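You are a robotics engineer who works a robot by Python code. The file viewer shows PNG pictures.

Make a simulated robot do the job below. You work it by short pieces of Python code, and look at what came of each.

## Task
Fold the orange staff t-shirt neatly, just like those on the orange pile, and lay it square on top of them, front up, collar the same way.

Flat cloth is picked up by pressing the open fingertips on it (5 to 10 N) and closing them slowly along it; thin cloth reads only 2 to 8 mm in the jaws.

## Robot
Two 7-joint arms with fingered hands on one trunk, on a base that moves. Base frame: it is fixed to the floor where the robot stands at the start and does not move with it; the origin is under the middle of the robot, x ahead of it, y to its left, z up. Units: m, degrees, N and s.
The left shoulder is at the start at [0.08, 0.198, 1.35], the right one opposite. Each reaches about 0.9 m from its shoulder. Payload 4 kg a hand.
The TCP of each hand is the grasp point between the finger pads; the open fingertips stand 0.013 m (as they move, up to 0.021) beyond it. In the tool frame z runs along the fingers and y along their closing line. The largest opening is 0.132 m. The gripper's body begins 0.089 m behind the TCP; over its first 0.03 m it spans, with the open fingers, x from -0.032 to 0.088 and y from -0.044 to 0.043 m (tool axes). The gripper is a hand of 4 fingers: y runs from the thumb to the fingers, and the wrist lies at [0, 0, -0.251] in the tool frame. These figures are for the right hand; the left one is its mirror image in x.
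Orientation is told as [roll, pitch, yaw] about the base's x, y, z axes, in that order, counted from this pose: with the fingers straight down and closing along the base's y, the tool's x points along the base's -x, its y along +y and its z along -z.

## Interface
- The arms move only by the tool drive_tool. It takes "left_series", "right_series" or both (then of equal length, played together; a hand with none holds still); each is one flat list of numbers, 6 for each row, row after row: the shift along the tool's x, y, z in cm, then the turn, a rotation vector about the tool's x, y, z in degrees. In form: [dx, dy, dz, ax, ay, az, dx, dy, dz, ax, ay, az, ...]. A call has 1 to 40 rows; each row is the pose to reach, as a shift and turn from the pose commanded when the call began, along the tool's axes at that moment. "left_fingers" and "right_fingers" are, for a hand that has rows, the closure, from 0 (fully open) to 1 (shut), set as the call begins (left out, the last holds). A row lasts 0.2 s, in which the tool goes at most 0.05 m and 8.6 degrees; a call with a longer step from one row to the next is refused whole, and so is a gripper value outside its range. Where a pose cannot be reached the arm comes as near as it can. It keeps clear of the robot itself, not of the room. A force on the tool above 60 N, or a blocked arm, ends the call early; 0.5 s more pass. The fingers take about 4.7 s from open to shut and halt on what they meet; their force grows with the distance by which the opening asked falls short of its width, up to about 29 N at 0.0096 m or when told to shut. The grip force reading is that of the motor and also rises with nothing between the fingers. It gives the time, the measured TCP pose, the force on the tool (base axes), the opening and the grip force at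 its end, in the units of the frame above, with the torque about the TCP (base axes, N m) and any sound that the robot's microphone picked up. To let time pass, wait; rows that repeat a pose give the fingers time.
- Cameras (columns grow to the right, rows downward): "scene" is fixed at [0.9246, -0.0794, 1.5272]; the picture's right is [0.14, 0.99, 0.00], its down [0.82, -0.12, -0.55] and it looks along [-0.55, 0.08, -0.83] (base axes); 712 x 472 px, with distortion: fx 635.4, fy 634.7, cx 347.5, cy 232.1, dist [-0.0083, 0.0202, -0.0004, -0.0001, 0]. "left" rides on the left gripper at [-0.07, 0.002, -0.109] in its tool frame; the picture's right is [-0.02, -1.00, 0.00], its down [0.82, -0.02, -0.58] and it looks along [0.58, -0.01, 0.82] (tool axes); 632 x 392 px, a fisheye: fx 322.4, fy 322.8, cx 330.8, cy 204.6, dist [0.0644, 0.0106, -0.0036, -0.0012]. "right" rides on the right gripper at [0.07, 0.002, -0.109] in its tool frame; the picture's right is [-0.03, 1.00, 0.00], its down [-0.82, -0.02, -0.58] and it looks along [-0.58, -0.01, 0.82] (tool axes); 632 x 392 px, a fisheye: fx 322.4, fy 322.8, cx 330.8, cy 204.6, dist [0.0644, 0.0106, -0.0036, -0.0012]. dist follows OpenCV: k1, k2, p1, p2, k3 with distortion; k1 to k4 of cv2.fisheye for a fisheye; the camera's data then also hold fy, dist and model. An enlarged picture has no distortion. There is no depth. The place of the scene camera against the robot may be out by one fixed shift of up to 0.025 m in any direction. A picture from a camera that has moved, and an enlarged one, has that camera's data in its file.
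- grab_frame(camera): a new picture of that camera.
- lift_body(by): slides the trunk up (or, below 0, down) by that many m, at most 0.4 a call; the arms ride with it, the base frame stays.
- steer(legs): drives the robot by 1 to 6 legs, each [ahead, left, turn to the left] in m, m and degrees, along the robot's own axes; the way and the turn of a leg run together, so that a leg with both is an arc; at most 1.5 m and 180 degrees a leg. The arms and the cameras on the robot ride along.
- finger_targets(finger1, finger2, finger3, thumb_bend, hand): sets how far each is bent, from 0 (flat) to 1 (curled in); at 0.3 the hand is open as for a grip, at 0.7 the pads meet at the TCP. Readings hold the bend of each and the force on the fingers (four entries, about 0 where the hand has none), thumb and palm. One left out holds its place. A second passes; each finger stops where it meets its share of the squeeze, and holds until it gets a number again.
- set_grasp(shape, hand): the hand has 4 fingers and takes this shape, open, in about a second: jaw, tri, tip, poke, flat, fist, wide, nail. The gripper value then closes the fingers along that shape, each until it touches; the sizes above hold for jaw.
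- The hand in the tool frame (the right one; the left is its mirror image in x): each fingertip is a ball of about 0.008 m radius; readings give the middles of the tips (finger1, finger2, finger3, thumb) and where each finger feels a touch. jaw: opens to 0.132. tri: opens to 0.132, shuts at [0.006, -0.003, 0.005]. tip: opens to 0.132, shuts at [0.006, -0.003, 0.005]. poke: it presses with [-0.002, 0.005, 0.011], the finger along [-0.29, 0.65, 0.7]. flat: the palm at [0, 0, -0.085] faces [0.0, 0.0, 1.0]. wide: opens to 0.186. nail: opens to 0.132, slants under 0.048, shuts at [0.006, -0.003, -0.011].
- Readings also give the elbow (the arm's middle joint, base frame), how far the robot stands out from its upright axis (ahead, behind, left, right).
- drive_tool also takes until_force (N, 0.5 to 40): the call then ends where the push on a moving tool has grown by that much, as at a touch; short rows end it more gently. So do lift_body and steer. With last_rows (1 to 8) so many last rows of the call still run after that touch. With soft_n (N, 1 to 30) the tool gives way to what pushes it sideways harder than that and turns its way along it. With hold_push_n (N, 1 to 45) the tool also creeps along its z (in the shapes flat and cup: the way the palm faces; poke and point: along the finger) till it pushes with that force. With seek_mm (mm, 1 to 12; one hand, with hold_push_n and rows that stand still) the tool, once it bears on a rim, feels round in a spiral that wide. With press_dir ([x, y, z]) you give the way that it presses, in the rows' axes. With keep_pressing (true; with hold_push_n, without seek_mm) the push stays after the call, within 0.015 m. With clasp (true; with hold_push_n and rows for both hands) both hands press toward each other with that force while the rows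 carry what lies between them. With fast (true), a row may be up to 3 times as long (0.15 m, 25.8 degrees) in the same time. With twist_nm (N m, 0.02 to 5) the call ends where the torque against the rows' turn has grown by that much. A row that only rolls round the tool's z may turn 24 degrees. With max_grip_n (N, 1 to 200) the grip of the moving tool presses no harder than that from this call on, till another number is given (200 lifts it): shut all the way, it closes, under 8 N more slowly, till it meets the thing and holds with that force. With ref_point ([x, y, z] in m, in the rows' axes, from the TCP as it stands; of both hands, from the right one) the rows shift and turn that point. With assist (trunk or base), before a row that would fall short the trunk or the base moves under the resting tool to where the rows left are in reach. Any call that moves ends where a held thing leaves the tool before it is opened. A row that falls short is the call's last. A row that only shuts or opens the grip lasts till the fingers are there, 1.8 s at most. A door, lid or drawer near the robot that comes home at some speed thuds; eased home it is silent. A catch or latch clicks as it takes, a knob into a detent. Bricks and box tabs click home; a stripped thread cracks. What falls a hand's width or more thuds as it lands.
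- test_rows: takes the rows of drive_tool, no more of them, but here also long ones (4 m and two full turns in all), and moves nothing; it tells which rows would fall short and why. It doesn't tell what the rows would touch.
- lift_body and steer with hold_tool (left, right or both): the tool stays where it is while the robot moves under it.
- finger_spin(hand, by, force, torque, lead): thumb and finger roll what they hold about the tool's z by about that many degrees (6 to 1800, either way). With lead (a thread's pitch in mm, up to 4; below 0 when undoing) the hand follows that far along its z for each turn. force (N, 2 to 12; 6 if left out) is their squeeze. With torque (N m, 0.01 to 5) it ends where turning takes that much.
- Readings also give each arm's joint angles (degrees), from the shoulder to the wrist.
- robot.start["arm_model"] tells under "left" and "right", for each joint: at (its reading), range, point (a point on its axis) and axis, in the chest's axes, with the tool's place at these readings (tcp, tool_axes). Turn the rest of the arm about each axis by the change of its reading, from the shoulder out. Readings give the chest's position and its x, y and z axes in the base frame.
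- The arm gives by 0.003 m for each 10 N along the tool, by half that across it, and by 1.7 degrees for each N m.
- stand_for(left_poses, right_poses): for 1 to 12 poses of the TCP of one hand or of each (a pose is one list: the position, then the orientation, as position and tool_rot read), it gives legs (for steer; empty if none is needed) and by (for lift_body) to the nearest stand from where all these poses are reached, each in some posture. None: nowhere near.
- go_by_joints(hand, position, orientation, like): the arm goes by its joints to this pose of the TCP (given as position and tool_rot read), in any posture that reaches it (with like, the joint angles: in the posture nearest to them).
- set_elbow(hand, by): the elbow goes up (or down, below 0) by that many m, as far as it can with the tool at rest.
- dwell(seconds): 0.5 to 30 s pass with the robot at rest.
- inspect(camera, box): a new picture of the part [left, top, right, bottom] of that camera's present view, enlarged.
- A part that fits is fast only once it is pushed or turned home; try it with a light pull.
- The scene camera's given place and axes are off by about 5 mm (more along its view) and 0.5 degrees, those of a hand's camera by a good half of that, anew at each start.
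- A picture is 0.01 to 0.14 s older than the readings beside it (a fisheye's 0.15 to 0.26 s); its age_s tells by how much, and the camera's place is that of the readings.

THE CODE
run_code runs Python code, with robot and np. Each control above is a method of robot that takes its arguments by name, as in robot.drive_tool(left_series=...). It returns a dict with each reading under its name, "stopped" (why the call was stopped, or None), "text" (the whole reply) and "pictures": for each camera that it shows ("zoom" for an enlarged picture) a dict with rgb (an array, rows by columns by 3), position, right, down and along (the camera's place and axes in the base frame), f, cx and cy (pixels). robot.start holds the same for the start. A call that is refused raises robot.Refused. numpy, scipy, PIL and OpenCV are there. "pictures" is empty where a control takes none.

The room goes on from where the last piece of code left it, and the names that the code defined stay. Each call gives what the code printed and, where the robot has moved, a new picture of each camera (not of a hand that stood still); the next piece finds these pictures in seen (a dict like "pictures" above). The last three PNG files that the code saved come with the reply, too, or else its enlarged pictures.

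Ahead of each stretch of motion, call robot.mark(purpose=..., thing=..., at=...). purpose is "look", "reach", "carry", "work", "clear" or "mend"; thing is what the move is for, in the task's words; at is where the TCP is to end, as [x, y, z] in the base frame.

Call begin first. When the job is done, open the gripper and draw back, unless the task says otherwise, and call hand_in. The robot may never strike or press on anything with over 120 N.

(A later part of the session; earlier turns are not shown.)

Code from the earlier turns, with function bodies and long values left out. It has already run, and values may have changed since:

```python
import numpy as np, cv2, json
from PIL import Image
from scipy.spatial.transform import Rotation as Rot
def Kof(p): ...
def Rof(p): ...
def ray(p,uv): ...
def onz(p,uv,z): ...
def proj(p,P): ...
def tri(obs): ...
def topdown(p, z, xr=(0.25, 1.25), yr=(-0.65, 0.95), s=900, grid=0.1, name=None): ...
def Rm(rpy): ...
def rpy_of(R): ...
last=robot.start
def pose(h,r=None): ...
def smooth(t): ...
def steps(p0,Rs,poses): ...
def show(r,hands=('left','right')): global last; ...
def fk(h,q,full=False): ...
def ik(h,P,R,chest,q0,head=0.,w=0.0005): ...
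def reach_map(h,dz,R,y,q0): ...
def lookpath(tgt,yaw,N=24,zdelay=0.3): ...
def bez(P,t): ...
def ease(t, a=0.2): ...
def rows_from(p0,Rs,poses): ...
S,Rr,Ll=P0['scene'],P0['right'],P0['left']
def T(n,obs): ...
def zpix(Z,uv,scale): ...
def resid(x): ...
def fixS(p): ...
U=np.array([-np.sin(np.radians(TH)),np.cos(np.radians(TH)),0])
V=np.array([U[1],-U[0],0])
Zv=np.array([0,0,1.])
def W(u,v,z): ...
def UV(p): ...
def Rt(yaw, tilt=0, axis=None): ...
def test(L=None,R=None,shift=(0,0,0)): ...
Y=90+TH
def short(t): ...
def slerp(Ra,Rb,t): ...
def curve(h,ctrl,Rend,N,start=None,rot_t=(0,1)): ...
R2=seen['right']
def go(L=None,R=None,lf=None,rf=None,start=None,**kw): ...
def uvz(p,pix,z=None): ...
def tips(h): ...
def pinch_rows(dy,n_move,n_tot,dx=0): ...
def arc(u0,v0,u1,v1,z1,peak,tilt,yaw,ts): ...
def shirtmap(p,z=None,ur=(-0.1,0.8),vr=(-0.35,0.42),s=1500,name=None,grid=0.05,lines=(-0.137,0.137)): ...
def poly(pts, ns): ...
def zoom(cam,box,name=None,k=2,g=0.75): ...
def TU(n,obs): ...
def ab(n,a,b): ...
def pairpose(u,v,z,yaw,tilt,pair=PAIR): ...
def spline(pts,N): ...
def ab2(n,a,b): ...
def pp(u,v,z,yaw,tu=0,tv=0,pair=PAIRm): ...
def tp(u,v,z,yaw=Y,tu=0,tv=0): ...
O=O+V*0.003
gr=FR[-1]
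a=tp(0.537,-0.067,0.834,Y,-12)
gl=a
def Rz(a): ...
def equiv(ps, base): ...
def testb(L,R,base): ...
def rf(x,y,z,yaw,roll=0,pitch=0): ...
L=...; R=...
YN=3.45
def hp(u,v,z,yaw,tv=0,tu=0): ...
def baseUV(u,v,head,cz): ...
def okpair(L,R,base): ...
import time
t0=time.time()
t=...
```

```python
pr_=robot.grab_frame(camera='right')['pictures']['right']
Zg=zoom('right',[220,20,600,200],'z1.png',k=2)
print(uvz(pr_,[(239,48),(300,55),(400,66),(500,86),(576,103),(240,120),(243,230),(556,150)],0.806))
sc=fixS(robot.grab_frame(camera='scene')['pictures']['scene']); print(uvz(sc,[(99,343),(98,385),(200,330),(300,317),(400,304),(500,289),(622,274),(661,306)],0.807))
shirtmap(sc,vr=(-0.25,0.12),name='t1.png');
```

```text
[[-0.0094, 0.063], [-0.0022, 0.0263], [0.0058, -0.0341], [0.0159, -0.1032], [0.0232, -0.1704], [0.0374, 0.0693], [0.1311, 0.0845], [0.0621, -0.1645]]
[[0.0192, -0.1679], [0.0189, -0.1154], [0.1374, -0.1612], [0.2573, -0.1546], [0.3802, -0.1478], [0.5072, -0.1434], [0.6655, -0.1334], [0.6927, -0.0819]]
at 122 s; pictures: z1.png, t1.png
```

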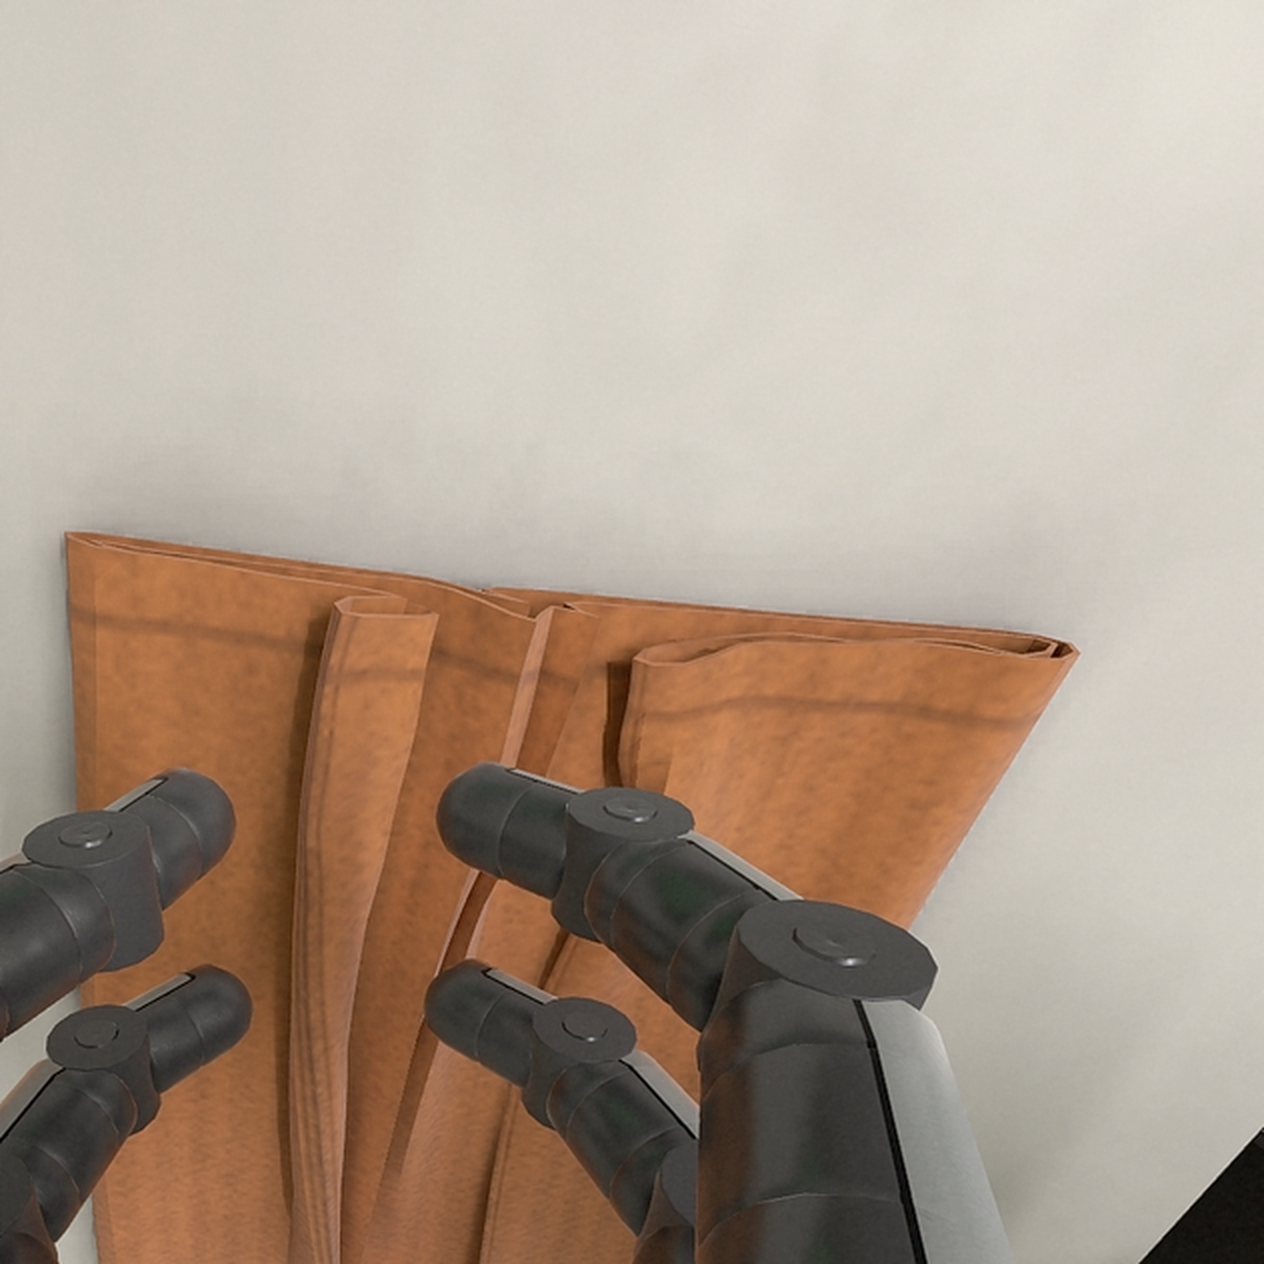

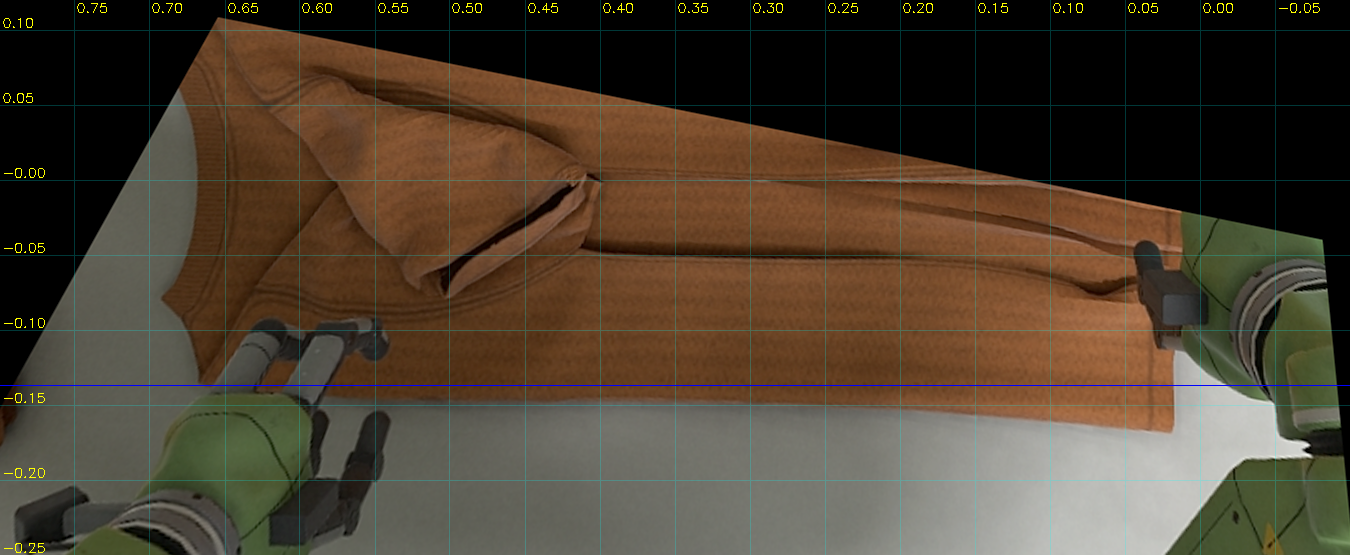

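```python
Ze=zoom('scene',[430,310,670,470],'z1.png'); Zf=zoom('left',[340,0,632,292],'z2.png',k=1.9,g=0.6)
```

```text
at 122 s; pictures: z1.png, z2.png
```

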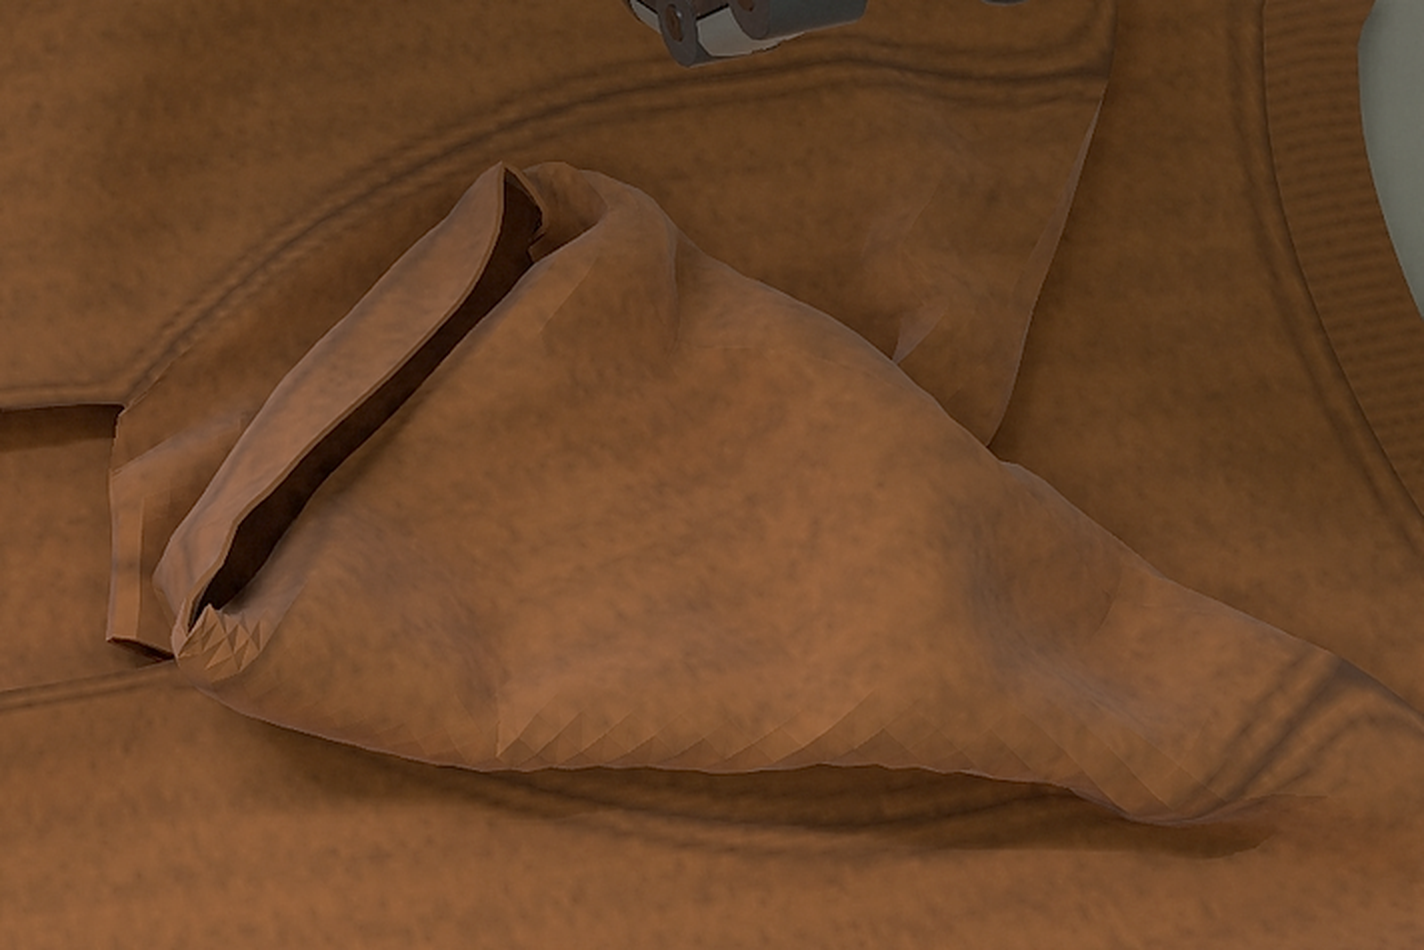

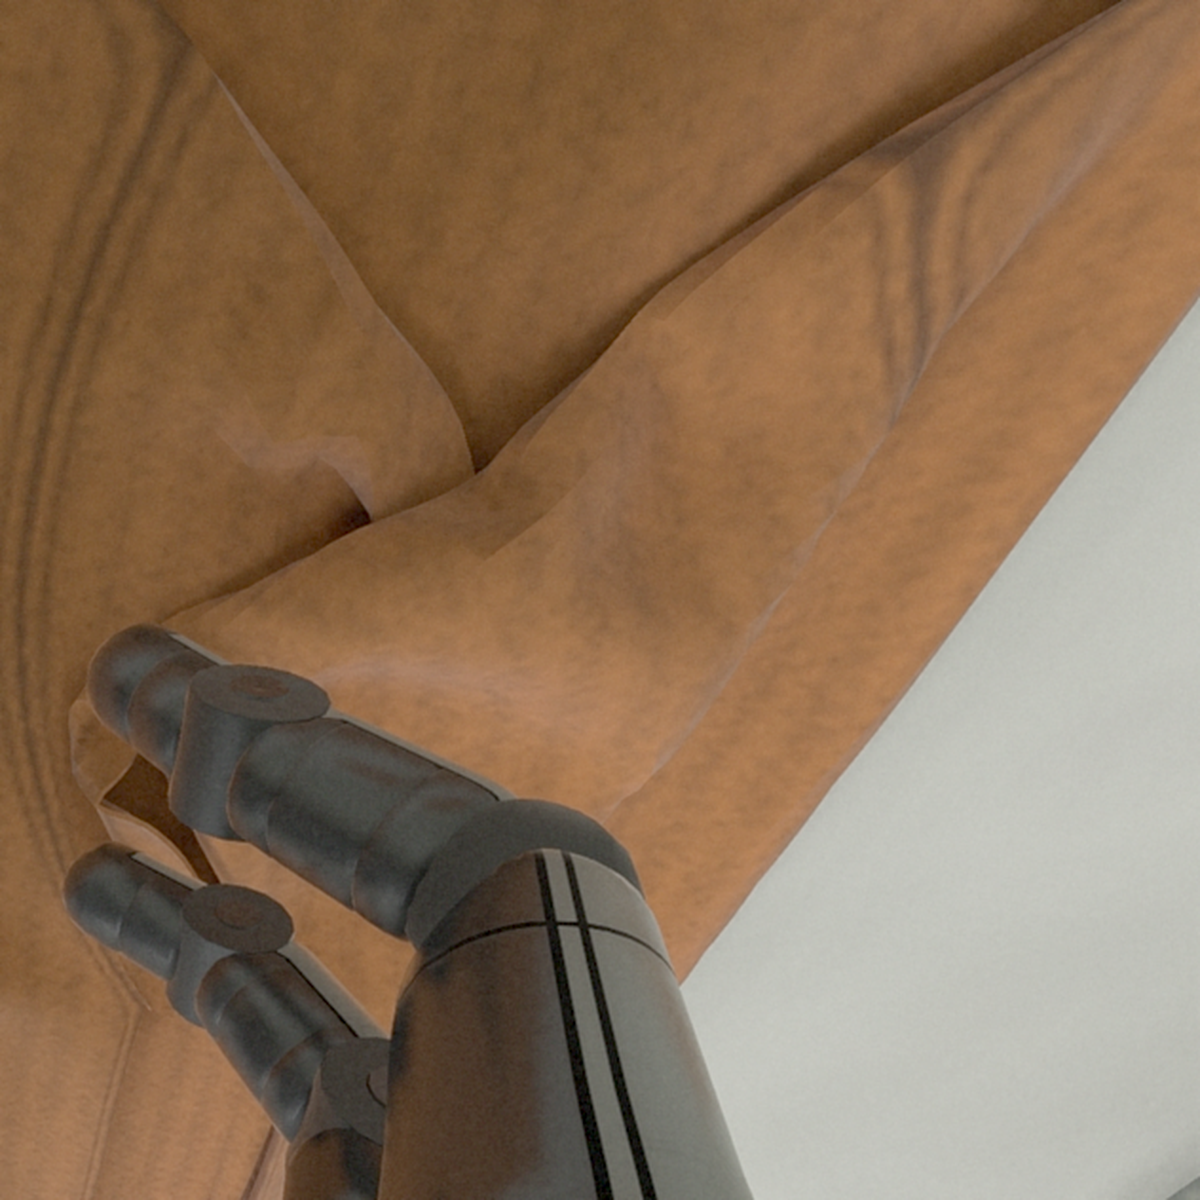

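```python
def ab3(n,a,b): return TU(n,[(Ze,np.array(a)/2),(Zf,np.array(b)/1.9)])
ab3('cuff corner',(503,163),(100,803)); ab3('shoulder seam',(1340,660),(945,135)); ab3('crossing',(992,445),(473,472)); ab3('crossing2',(897,362),(370,520)); ab3('seam on ridge',(1180,820),(915,370)); ab3('near armpit',(125,405),(137,1008))
# dense look: warp both views onto planes and find the best-matching height
def patchmap(p,z,ur,vr,s=1500):
    uu,vv=np.meshgrid(np.arange(ur[0],ur[1],1/s),np.arange(vr[0],vr[1],1/s))
    P=O+uu.reshape(-1,1)*U+vv.reshape(-1,1)*V+Zv*z; uv=proj(p,P).astype(np.float32)
    g=p['rgb'][...,0].astype(np.float32)
    return cv2.remap(g,uv[:,0].reshape(uu.shape),uv[:,1].reshape(uu.shape),cv2.INTER_LINEAR)
print(uvz(Ze,np.array([(500,765),(850,765),(250,715)])/2,0.83), uvz(Zf,np.array([(640,790),(770,610),(870,450)])/1.9,0.83))
print(uvz(Ze,np.array([(500,765),(850,765),(250,715)])/2,0.84), uvz(Zf,np.array([(640,790),(770,610),(870,450)])/1.9,0.84))
```

```text
cuff corner [ 0.494  -0.0641  0.835 ] [0.003 0.003]
shoulder seam [0.6142 0.0542 0.83  ] [0.0049 0.0049]
crossing [0.5667 0.0027 0.8266] [0.0011 0.0011]
crossing2 [ 0.5566 -0.0153  0.8265] [0.0021 0.0021]
seam on ridge [0.5799 0.0751 0.823 ] [0.0081 0.0081]
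near armpit [ 0.4118 -0.0394  0.8181] [0.0008 0.0008]
[[0.4547, 0.0408], [0.5154, 0.0531], [0.414, 0.0236]] [[0.5, 0.067], [0.5436, 0.0731], [0.574, 0.0745]]
[[0.4516, 0.043], [0.5114, 0.0551], [0.4115, 0.0261]] [[0.5057, 0.0578], [0.5468, 0.0635], [0.5755, 0.0648]]
at 122 s; pictures: none, as the robot has not moved
```

```python
def hemposes(z):
    n=np.array([0.021,-0.168]); f=np.array([-0.009,0.063]); e=(f-n)/np.linalg.norm(f-n); nn=np.array([e[1],-e[0]])
    a=np.degrees(np.arctan2(e[0],e[1]))
    pn=n+e*0.029+nn*0.027; pf=f-e*0.029+nn*0.024
    return hp(pf[0],pf[1],z,183.45+a),hp(pn[0],pn[1],z,YN+a),a
print(hemposes(0.815)[2],[np.round(UV(p[0]),4) for p in hemposes(0.815)[:2]])
def pairat(s,z,tv,vc=-0.004,half=0.105): return hp(s,vc+half,z,183.45,tv),hp(s,vc-half,z,YN,tv)
for cz in (1.31,1.36):
  for ub in (0.36,0.39):
    b0=baseUV(ub,-0.39,-30,cz)
    seq=[hemposes(0.86)[:2],hemposes(0.815)[:2],pairat(0.025,0.83,0),pairat(0.10,0.89,-3),pairat(0.19,0.975,-6)]
    pre=lambda a: [(np.array(b0[:2]+(0,))+Rz(b0[2])@np.array(p),Rz(b0[2])@Rm([0,0,y])) for p,y in a]
    Ls=pre([((0.45,0.12,0.88),135)])+[s[0] for s in seq]; Rs_=pre([((0.42,-0.22,0.88),60)])+[s[1] for s in seq]
    rd=0.28
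    seq2=[pairat(0.55-rd,0.915,-15),pairat(0.60-rd,0.875,-22),pairat(0.645-rd,0.835,-30),pairat(0.66-rd,0.90,-20)]
    print(cz,ub,short(testb(Ls+[s[0] for s in seq2],Rs_+[s[1] for s in seq2],b0)))
```

```text
-7.399594659887111 [array([0.0185, 0.0373, 0.815 ]), array([ 0.044 , -0.1358,  0.815 ])]
1.31 0.36 left row 10 (row 10: the arm would meet the other arm; short by 0.042 m and 7.0 degrees | right row 6, 9, 10 (row 6: joint 3, 6 at its end (1 is at the shoulder); short by 0.007 m and 0.0 degrees; no clear posture reaches the last pose from here; it does with the base 0.0 m ahead and 0.2 to the left; it does with the tool turned by [29.0, -5.0, 7.0] degrees about the base axes
1.31 0.39 left row 10 (row 10: the arm would meet the other arm; short by 0.046 m and 8.0 degrees | right row 6, 9, 10 (row 6: joint 3, 6 at its end (1 is at the shoulder); short by 0.005 m and 0.0 degrees; no clear posture reaches the last pose from here; it does with the base 0.0 m ahead and 0.1 to the left; it does with the tool turned by [25.0, 17.0, 0.0] degrees about the base axes
1.36 0.36 left row 9, 10 (row 9: joint 5 at its end (1 is at the shoulder); short by 0.008 m and 1.0 degrees | right row 8, 9, 10 (row 8: the arm would meet the other arm; short by 0.007 m and 1.0 degrees; no clear posture reaches the last pose from here; it does with the base 0.0 m ahead and -0.1 to the left and the trunk moved by -0.15; it does with the tool turned by [29.0, -5.0, 7.0] degrees about the base axes
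1.36 0.39 left row 9, 10 (row 9: joint 5 at its end (1 is at the shoulder); short by 0.018 m and 2.0 degrees | right row 9, 10 (row 9: the arm would meet the other arm; short by 0.053 m and 7.0 degrees; no clear posture reaches the last pose from here; it does with the base 0.0 m ahead and 0.1 to the left; it does with the tool turned by [25.0, 17.0, 0.0] degrees about the base axes
at 122 s; pictures: scene
```

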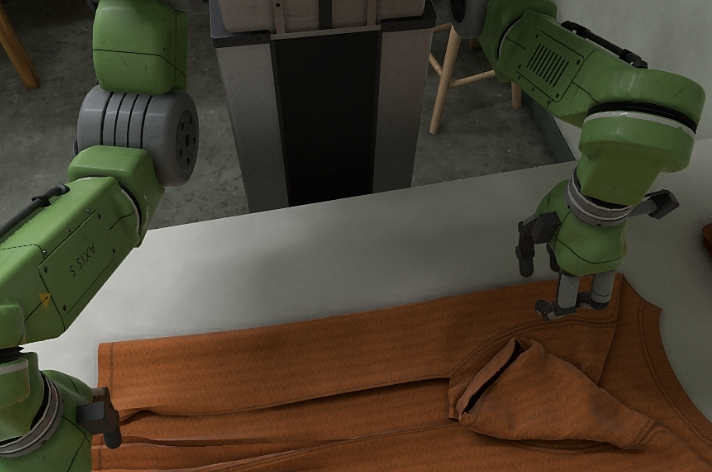

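```python
for cz,ub,head in ((1.31,0.42,-30),(1.31,0.44,-32),(1.31,0.42,-34),(1.35,0.42,-32)):
    b0=baseUV(ub,-0.39,head,cz)
    seq=[hemposes(0.86)[:2],hemposes(0.815)[:2],pairat(0.015,0.83,0),pairat(0.10,0.89,-3),pairat(0.18,0.965,-6)]
    Ls=pre([((0.45,0.12,0.88),135)])+[s[0] for s in seq]; Rs_=pre([((0.42,-0.22,0.88),60)])+[s[1] for s in seq]
    rd=0.30
    seq2=[pairat(0.55-rd,0.915,-15),pairat(0.60-rd,0.875,-22),pairat(0.645-rd,0.835,-30),pairat(0.665-rd,0.85,-20),pairat(0.64-rd,0.90,-10)]
    print(cz,ub,head,short(testb(Ls+[s[0] for s in seq2],Rs_+[s[1] for s in seq2],b0))[:330])
```

```text
1.31 0.42 -30 left row 4 (row 4: the arm is stretched; short by 0.012 m and 1.0 degrees
1.31 0.44 -32 left row 4 (row 4: the arm is stretched; short by 0.039 m and 5.0 degrees
1.31 0.42 -34 right row 9, 10 (row 9: the arm would meet the other arm; short by 0.014 m and 2.0 degrees; no clear posture reaches the last pose from here; it does with the base 0.071 m ahead and 0.071 to the left; it does with the tool turned by [12.0, 9.0, 0.0] degrees about the base axes
1.35 0.42 -32 left row 4, 9, 10 (row 4: the arm is stretched; short by 0.039 m and 5.0 degrees | right row 9, 10 (row 9: the arm would meet the other arm; short by 0.019 m and 2.0 degrees; the last pose is in reach with the trunk moved by -0.1 m
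at 122 s; pictures: scene
```

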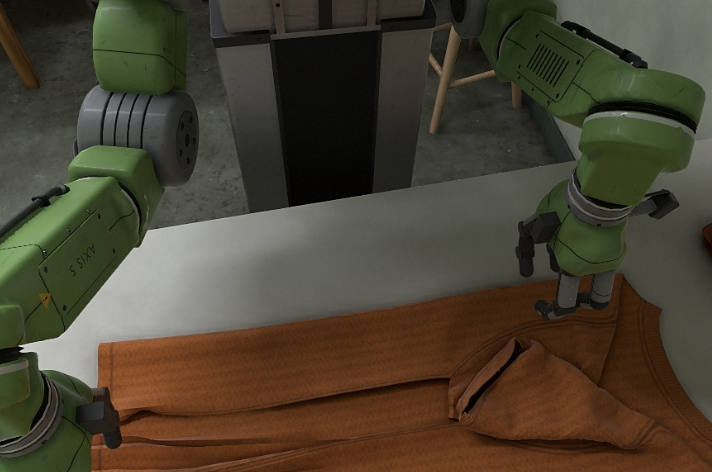

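```python
def leg_to(x,y,head):
    bx,by,bh=last['robot x, y, heading']; th=np.radians(head-bh)
    d=(Rz(-bh)@np.array([x-bx,y-by,0]))
    if abs(th)>1e-3: d=Rz(-np.degrees(th)/2)@d*(th/2)/np.sin(th/2)
    return [float(round(d[0],4)),float(round(d[1],4)),float(round(head-bh,2))]
b=W(0.403,-0.39,0); lg=leg_to(b[0],b[1],-30); print(b,lg)
robot.mark(purpose='reach',thing='hem corners of the orange t-shirt',at=hemposes(0.82)[1][0].round(3).tolist())
r=robot.steer(legs=[lg]); show(r)
print(np.round(UV(list(last['robot x, y, heading'][:2])+[0]),4), np.round(UV(last['chest position']),4))
hl,hr,_=hemposes(0.85)
N=17
L=curve('left',[W(0.25,0.0,0.93),hl[0]+[0,0.02,0.06],hl[0]],hl[1],N)
R=curve('right',[hr[0]+[0,0,0.05],hr[0]],hr[1],N)
print(steps(*pose('left'),L),steps(*pose('right'),R)); print(test(L+[hemposes(0.815)[0]],R+[hemposes(0.815)[1]]))
```

```text
[0.32244984 0.05098096 0.        ] [-0.0449, 0.0486, -30.4]
t 123.8 stopped None
left [0.651, 0.0883, 0.8957] [0.1, 0.1, 63.0] F [-1.4, 1.1, 1.1] gap 0.0304 grip 0.1 ff [0.1, 0.0, 0.0, 0.0, 0.0, 0.1] q [2.5, -60.8, 60.5, 113.5, 118.9, 149.3, -60.3]
right [0.5155, -0.3953, 0.8961] [0.1, -0.2, 62.4] F [2.5, 1.2, -0.5] gap 0.0294 grip 0.0 ff [0.0, 0.0, 0.0, 0.0, 0.0, 0.1] q [15.1, -28.8, 59.4, 87.4, 105.6, 164.2, -92.3]
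base [0.3198, 0.0445, -30.5] chest [0.3207, 0.0439, 1.31]
[ 0.3967 -0.393   0.    ] [ 0.396  -0.3922  1.31  ]
(np.float64(0.04076813406577631), np.float64(7.556854967359851)) (np.float64(0.016445338555197656), np.float64(4.435167306411789))
every row is in reach
at 124 s; pictures: scene, right, left
```

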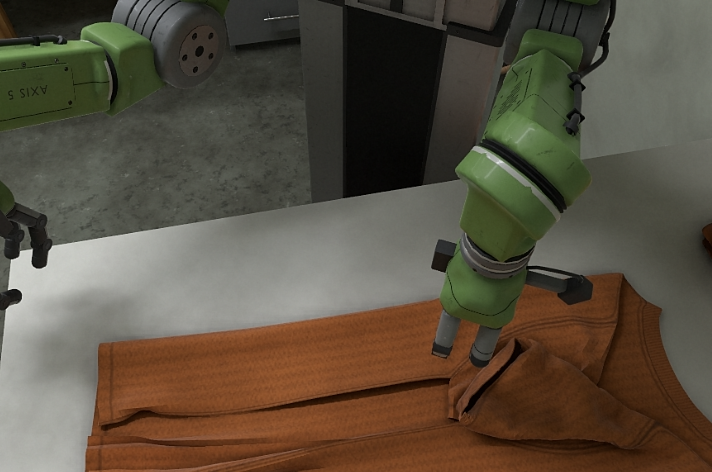

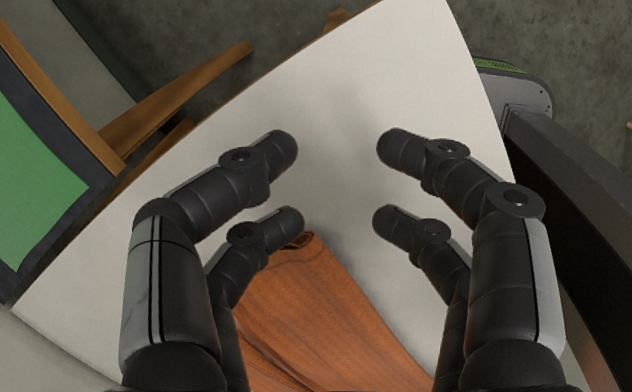

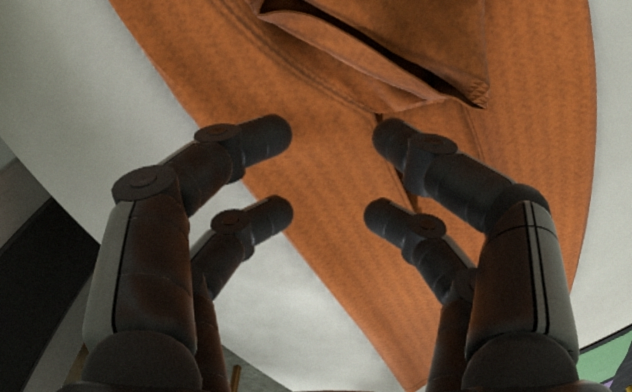

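```python
shirtmap(seen['left'],vr=(-0.2,0.25),name='t3.png')
r=go(L,R,lf=1-0.034/0.132,rf=1-0.034/0.132)
pl_=robot.grab_frame(camera='left')['pictures']['left']; pr_=robot.grab_frame(camera='right')['pictures']['right']
def overlay(p,h,ur,vr,name,z=0.807,s=3500):
    im=shirtmap(p,z=z,ur=ur,vr=vr,s=s,grid=0.02,lines=())
    for t in tips(h):
        u,v,_=UV(t); cv2.circle(im,(int((ur[1]-u)*s),int((vr[1]-v)*s)),int(0.008*s),(0,255,0),2)
    Image.fromarray(im).save(name)
overlay(pl_,'left',(-0.08,0.14),(-0.04,0.14),'t1.png'); overlay(pr_,'right',(-0.06,0.16),(-0.21,-0.03),'t2.png')
```

```text
t 128.4 stopped None
left [0.7722, -0.3066, 0.8506] [-0.1, 0.1, 176.3] F [0.7, 0.8, 1.4] gap 0.0341 grip 0.0 ff [0.0, 0.1, 0.0, 0.0, 0.0, 0.1] q [-29.3, 42.5, -1.7, 60.3, 135.3, 126.1, 101.4]
right [0.5976, -0.2917, 0.8513] [0.0, 0.0, -3.8] F [1.5, 0.3, -1.6] gap 0.033 grip 0.0 ff [0.0, 0.1, 0.0, 0.0, 0.1, 0.0] q [-8.3, -23.4, 48.3, 88.5, 118.9, 149.1, 10.7]
base [0.3197, 0.0445, -30.5] chest [0.3216, 0.0429, 1.3071]
["left joints allow a turn about the tool's z of: [280.0, -70.0]", "right joints allow a turn about the tool's z of: [170.0, -200.0]"]
at 128 s; pictures: scene, right, left, t3.png, t1.png, t2.png
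```

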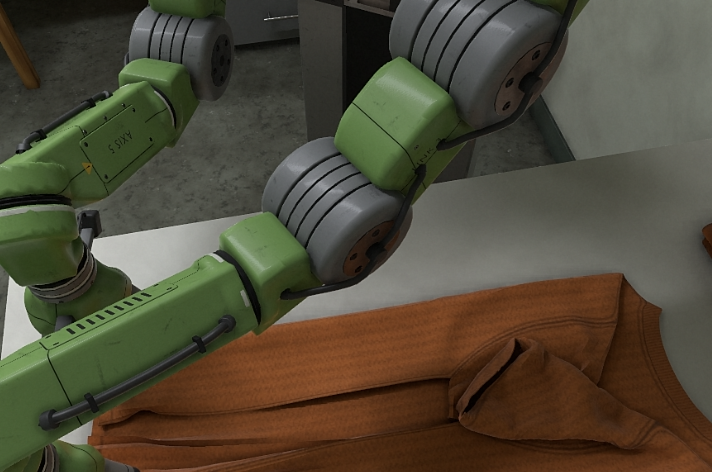

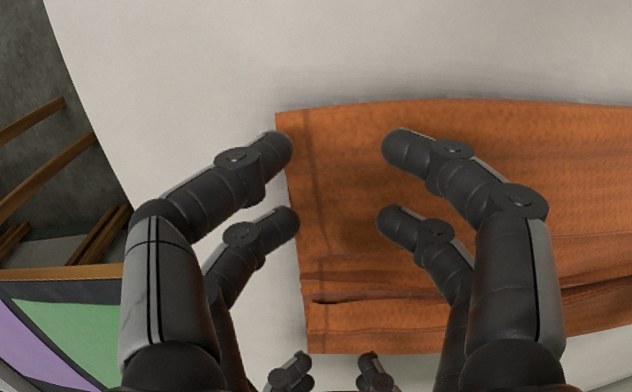

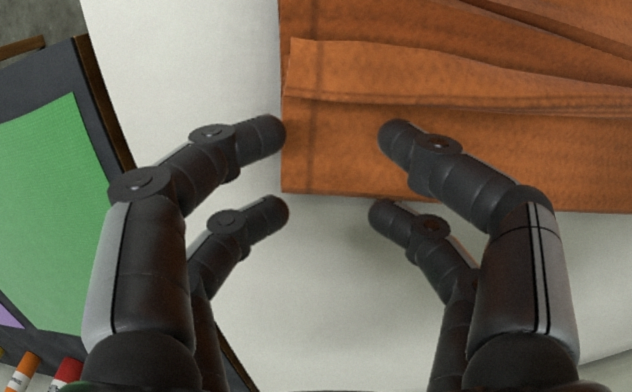

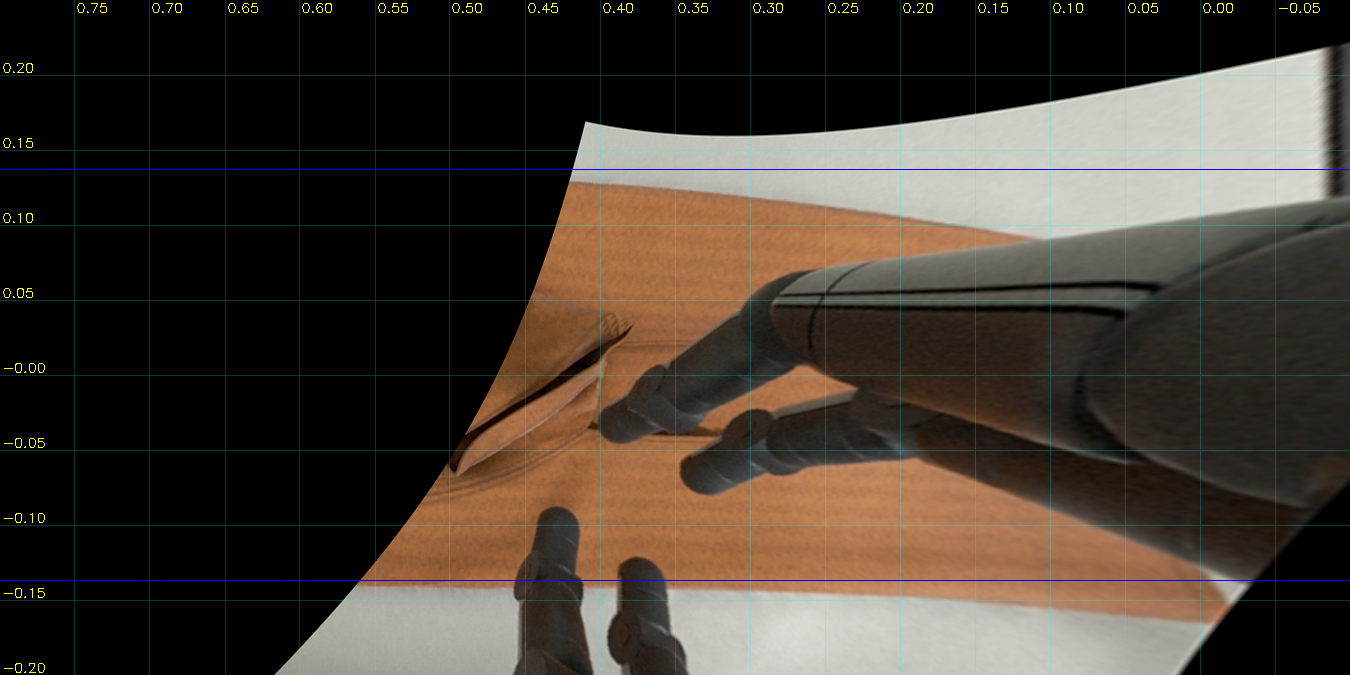

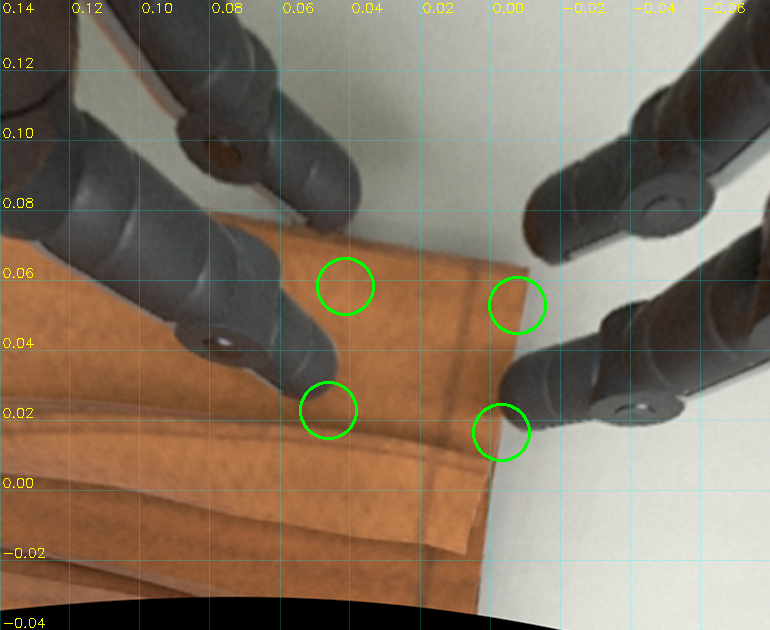

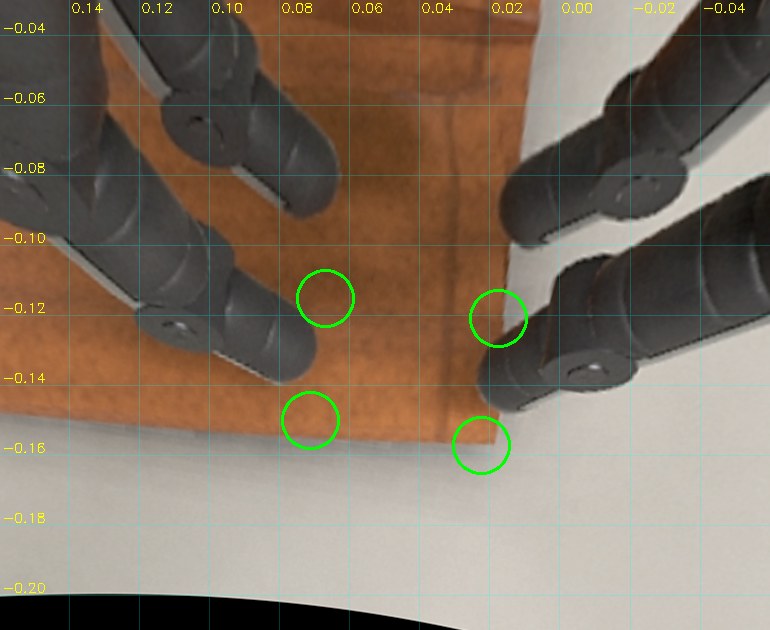

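```python
gl=hp(0.0215,0.037,0.8205,183.45-7.4); gr=hp(0.0435,-0.1265,0.8205,YN-6.5)
L=curve('left',[gl[0]+[0,0,0.01],gl[0]],gl[1],4); R=curve('right',[gr[0]+[0,0,0.01],gr[0]],gr[1],4)
t=test(L,R); print(t)
if 'every' in t:
    r=go(L,R)
    r=robot.drive_tool(left_series=[0]*6*9,right_series=[0]*6*9,hold_push_n=8); show(r)
    if r['left_contact_force'][2]>4.5 and r['right_contact_force'][2]>4:
        robot.mark(purpose='work',thing='hem of the orange t-shirt',at=W(0.645,-0.11,0.835).round(3).tolist())
        r=robot.drive_tool(left_series=pinch_rows(-0.014,5,9),right_series=pinch_rows(0.014,5,9),left_fingers=1,right_fingers=1,hold_push_n=8); show(r)
        Zf=zoom('left',[220,40,440,260],'z1.png',k=1.5,g=0.6); Zg=zoom('right',[220,60,440,280],'z2.png',k=1.5)
```

```text
every row is in reach
t 129.6 stopped None
left [0.7712, -0.304, 0.8208] [0.3, 0.0, 175.8] F [-1.0, -0.5, 2.4] gap 0.0341 grip 0.0 ff [0.1, 0.0, 0.0, 0.1, 0.0, 0.0] q [-29.1, 42.4, -3.9, 58.1, 140.0, 118.6, 105.1]
right [0.6073, -0.2916, 0.8206] [0.1, 0.2, -3.3] F [0.9, 0.3, 2.5] gap 0.0333 grip 0.1 ff [0.0, 0.1, 0.1, 0.1, 0.0, 0.0] q [-8.9, -18.5, 40.0, 88.0, 125.0, 141.4, 16.9]
base [0.3197, 0.0445, -30.5] chest [0.3215, 0.0431, 1.3072]
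["left joints allow a turn about the tool's z of: [280.0, -60.0]", "right joints allow a turn about the tool's z of: [160.0, -200.0]"]
t 131.6 stopped None
left [0.7712, -0.3043, 0.8182] [0.5, 0.2, 175.7] F [-0.7, 0.3, 7.9] gap 0.0341 grip 0.2 ff [0.1, 0.0, 0.0, 0.1, 0.0, 0.1] q [-29.1, 42.7, -4.3, 57.5, 140.8, 117.2, 105.8]
right [0.6076, -0.2916, 0.8182] [-0.1, 0.1, -3.3] F [1.0, 0.9, 8.4] gap 0.0335 grip 0.1 ff [0.0, 0.0, 0.0, 0.0, 0.0, 0.0] q [-9.0, -18.1, 39.2, 88.0, 125.6, 140.3, 17.7]
base [0.3197, 0.0446, -30.5] chest [0.3201, 0.0443, 1.3073]
t 134.0 stopped None
left [0.7733, -0.291, 0.8185] [0.5, 0.1, 175.8] F [-2.1, 1.3, 7.4] gap 0.0039 grip 28.8 ff [0.1, 0.1, 0.0, 0.0, 0.0, 0.1] q [-28.1, 39.4, -2.9, 61.4, 139.2, 120.3, 103.3]
right [0.6091, -0.278, 0.8185] [0.0, 0.0, -3.2] F [2.1, 0.5, 7.5] gap 0.0 grip 29.3 ff [0.1, 0.0, 0.0, 0.0, 0.0, 0.1] q [-11.2, -18.7, 39.1, 88.9, 125.4, 140.8, 19.5]
base [0.3197, 0.0446, -30.5] chest [0.3204, 0.0438, 1.3072]
at 135 s; pictures: scene, right, left, z1.png, z2.png
```

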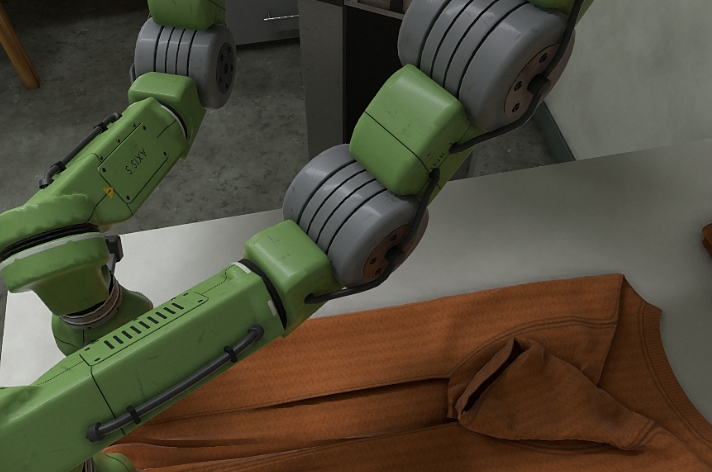

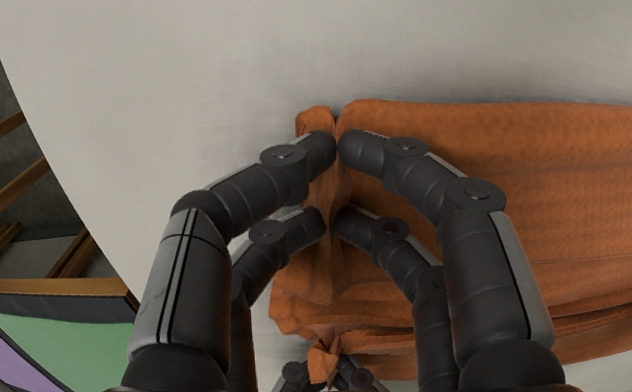

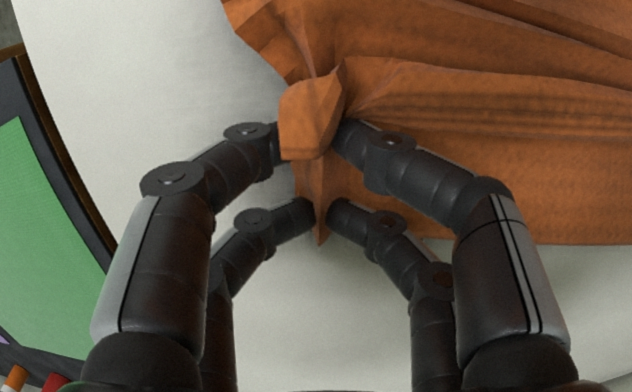

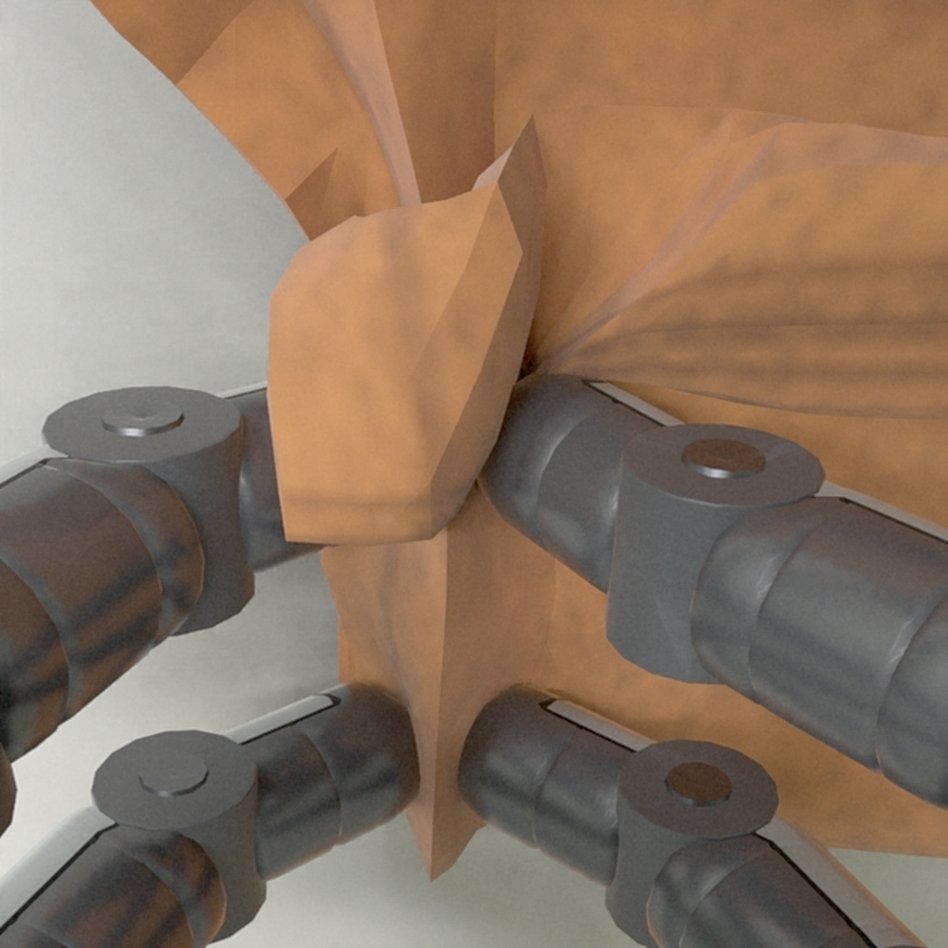

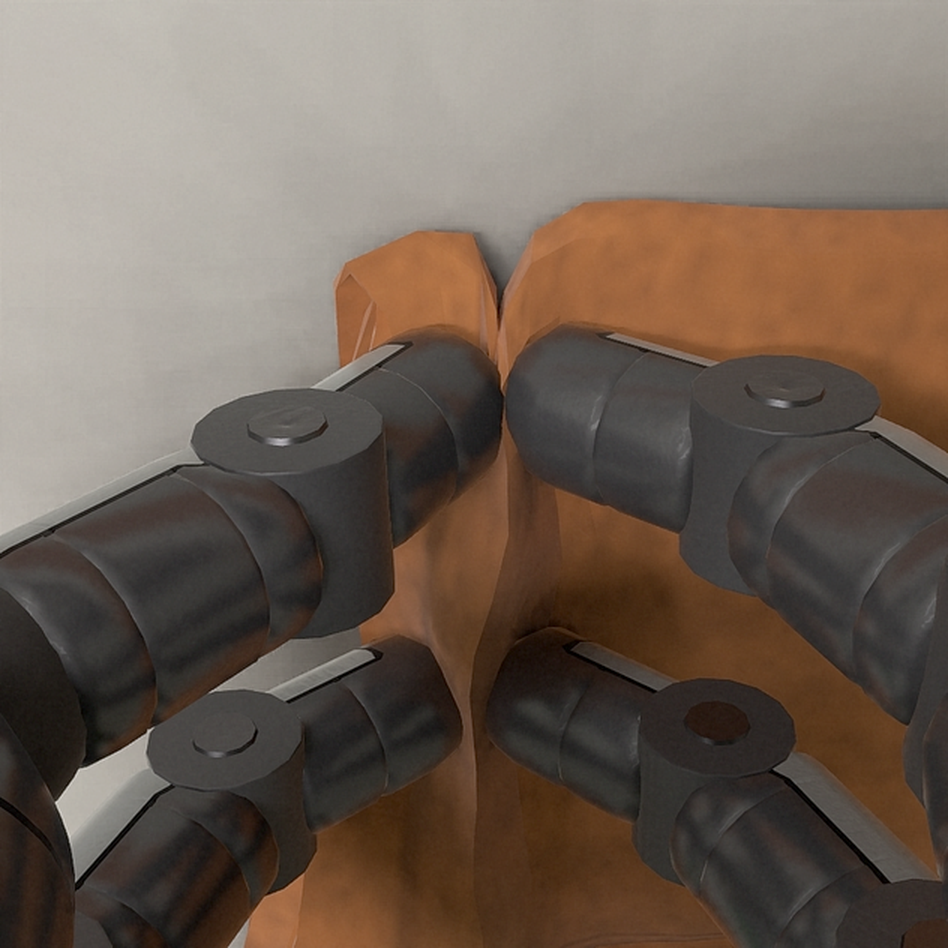

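```python
def cmd_after_press(h): p,R_=pose(h); return (p-Zv*0.003,R_)
sL=cmd_after_press('left'); sR=cmd_after_press('right')
gl,gr=pairat(0.033,0.838,0,vc=-0.004,half=0.1015)
L=curve('left',[sL[0]+[0,0,0.025],gl[0]],gl[1],7,start=sL); R=curve('right',[sR[0]+[0,0,0.025],gr[0]],gr[1],7,start=sR)
t=test(L,R); print(t)
if 'every' in t:
    r=go(L,R,start={'left':sL,'right':sR})
    print(np.round(UV(pose('left')[0]),4),np.round(UV(pose('right')[0]),4))
    sc=fixS(robot.grab_frame(camera='scene')['pictures']['scene']); shirtmap(sc,vr=(-0.25,0.12),name='t1.png')
    shirtmap(robot.grab_frame(camera='right')['pictures']['right'],vr=(-0.2,0.25),name='t2.png')
```

```text
every row is in reach
t 136.5 stopped None
left [0.831, -0.288, 0.8375] [-0.5, 0.2, -176.7] F [-1.0, 0.7, -0.1] gap 0.0036 grip 28.9 ff [0.0, 0.0, 0.1, 0.0, 0.0, 0.0] q [-23.4, 48.4, -4.7, 51.4, 140.3, 117.1, 107.7]
right [0.6273, -0.3014, 0.8375] [0.1, 0.0, 3.3] F [1.9, 0.7, -0.9] gap 0.0 grip 28.4 ff [0.1, 0.1, 0.1, 0.0, 0.0, 0.1] q [-8.6, -15.8, 43.6, 83.2, 122.9, 144.2, 7.8]
base [0.3197, 0.0446, -30.5] chest [0.3219, 0.0429, 1.3072]
["left joints allow a turn about the tool's z of: [280.0, -60.0]", "right joints allow a turn about the tool's z of: [180.0, -200.0]"]
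[0.034  0.0972 0.8375] [ 0.0329 -0.1069  0.8375]
at 137 s; pictures: scene, right, left, t1.png, t2.png
```

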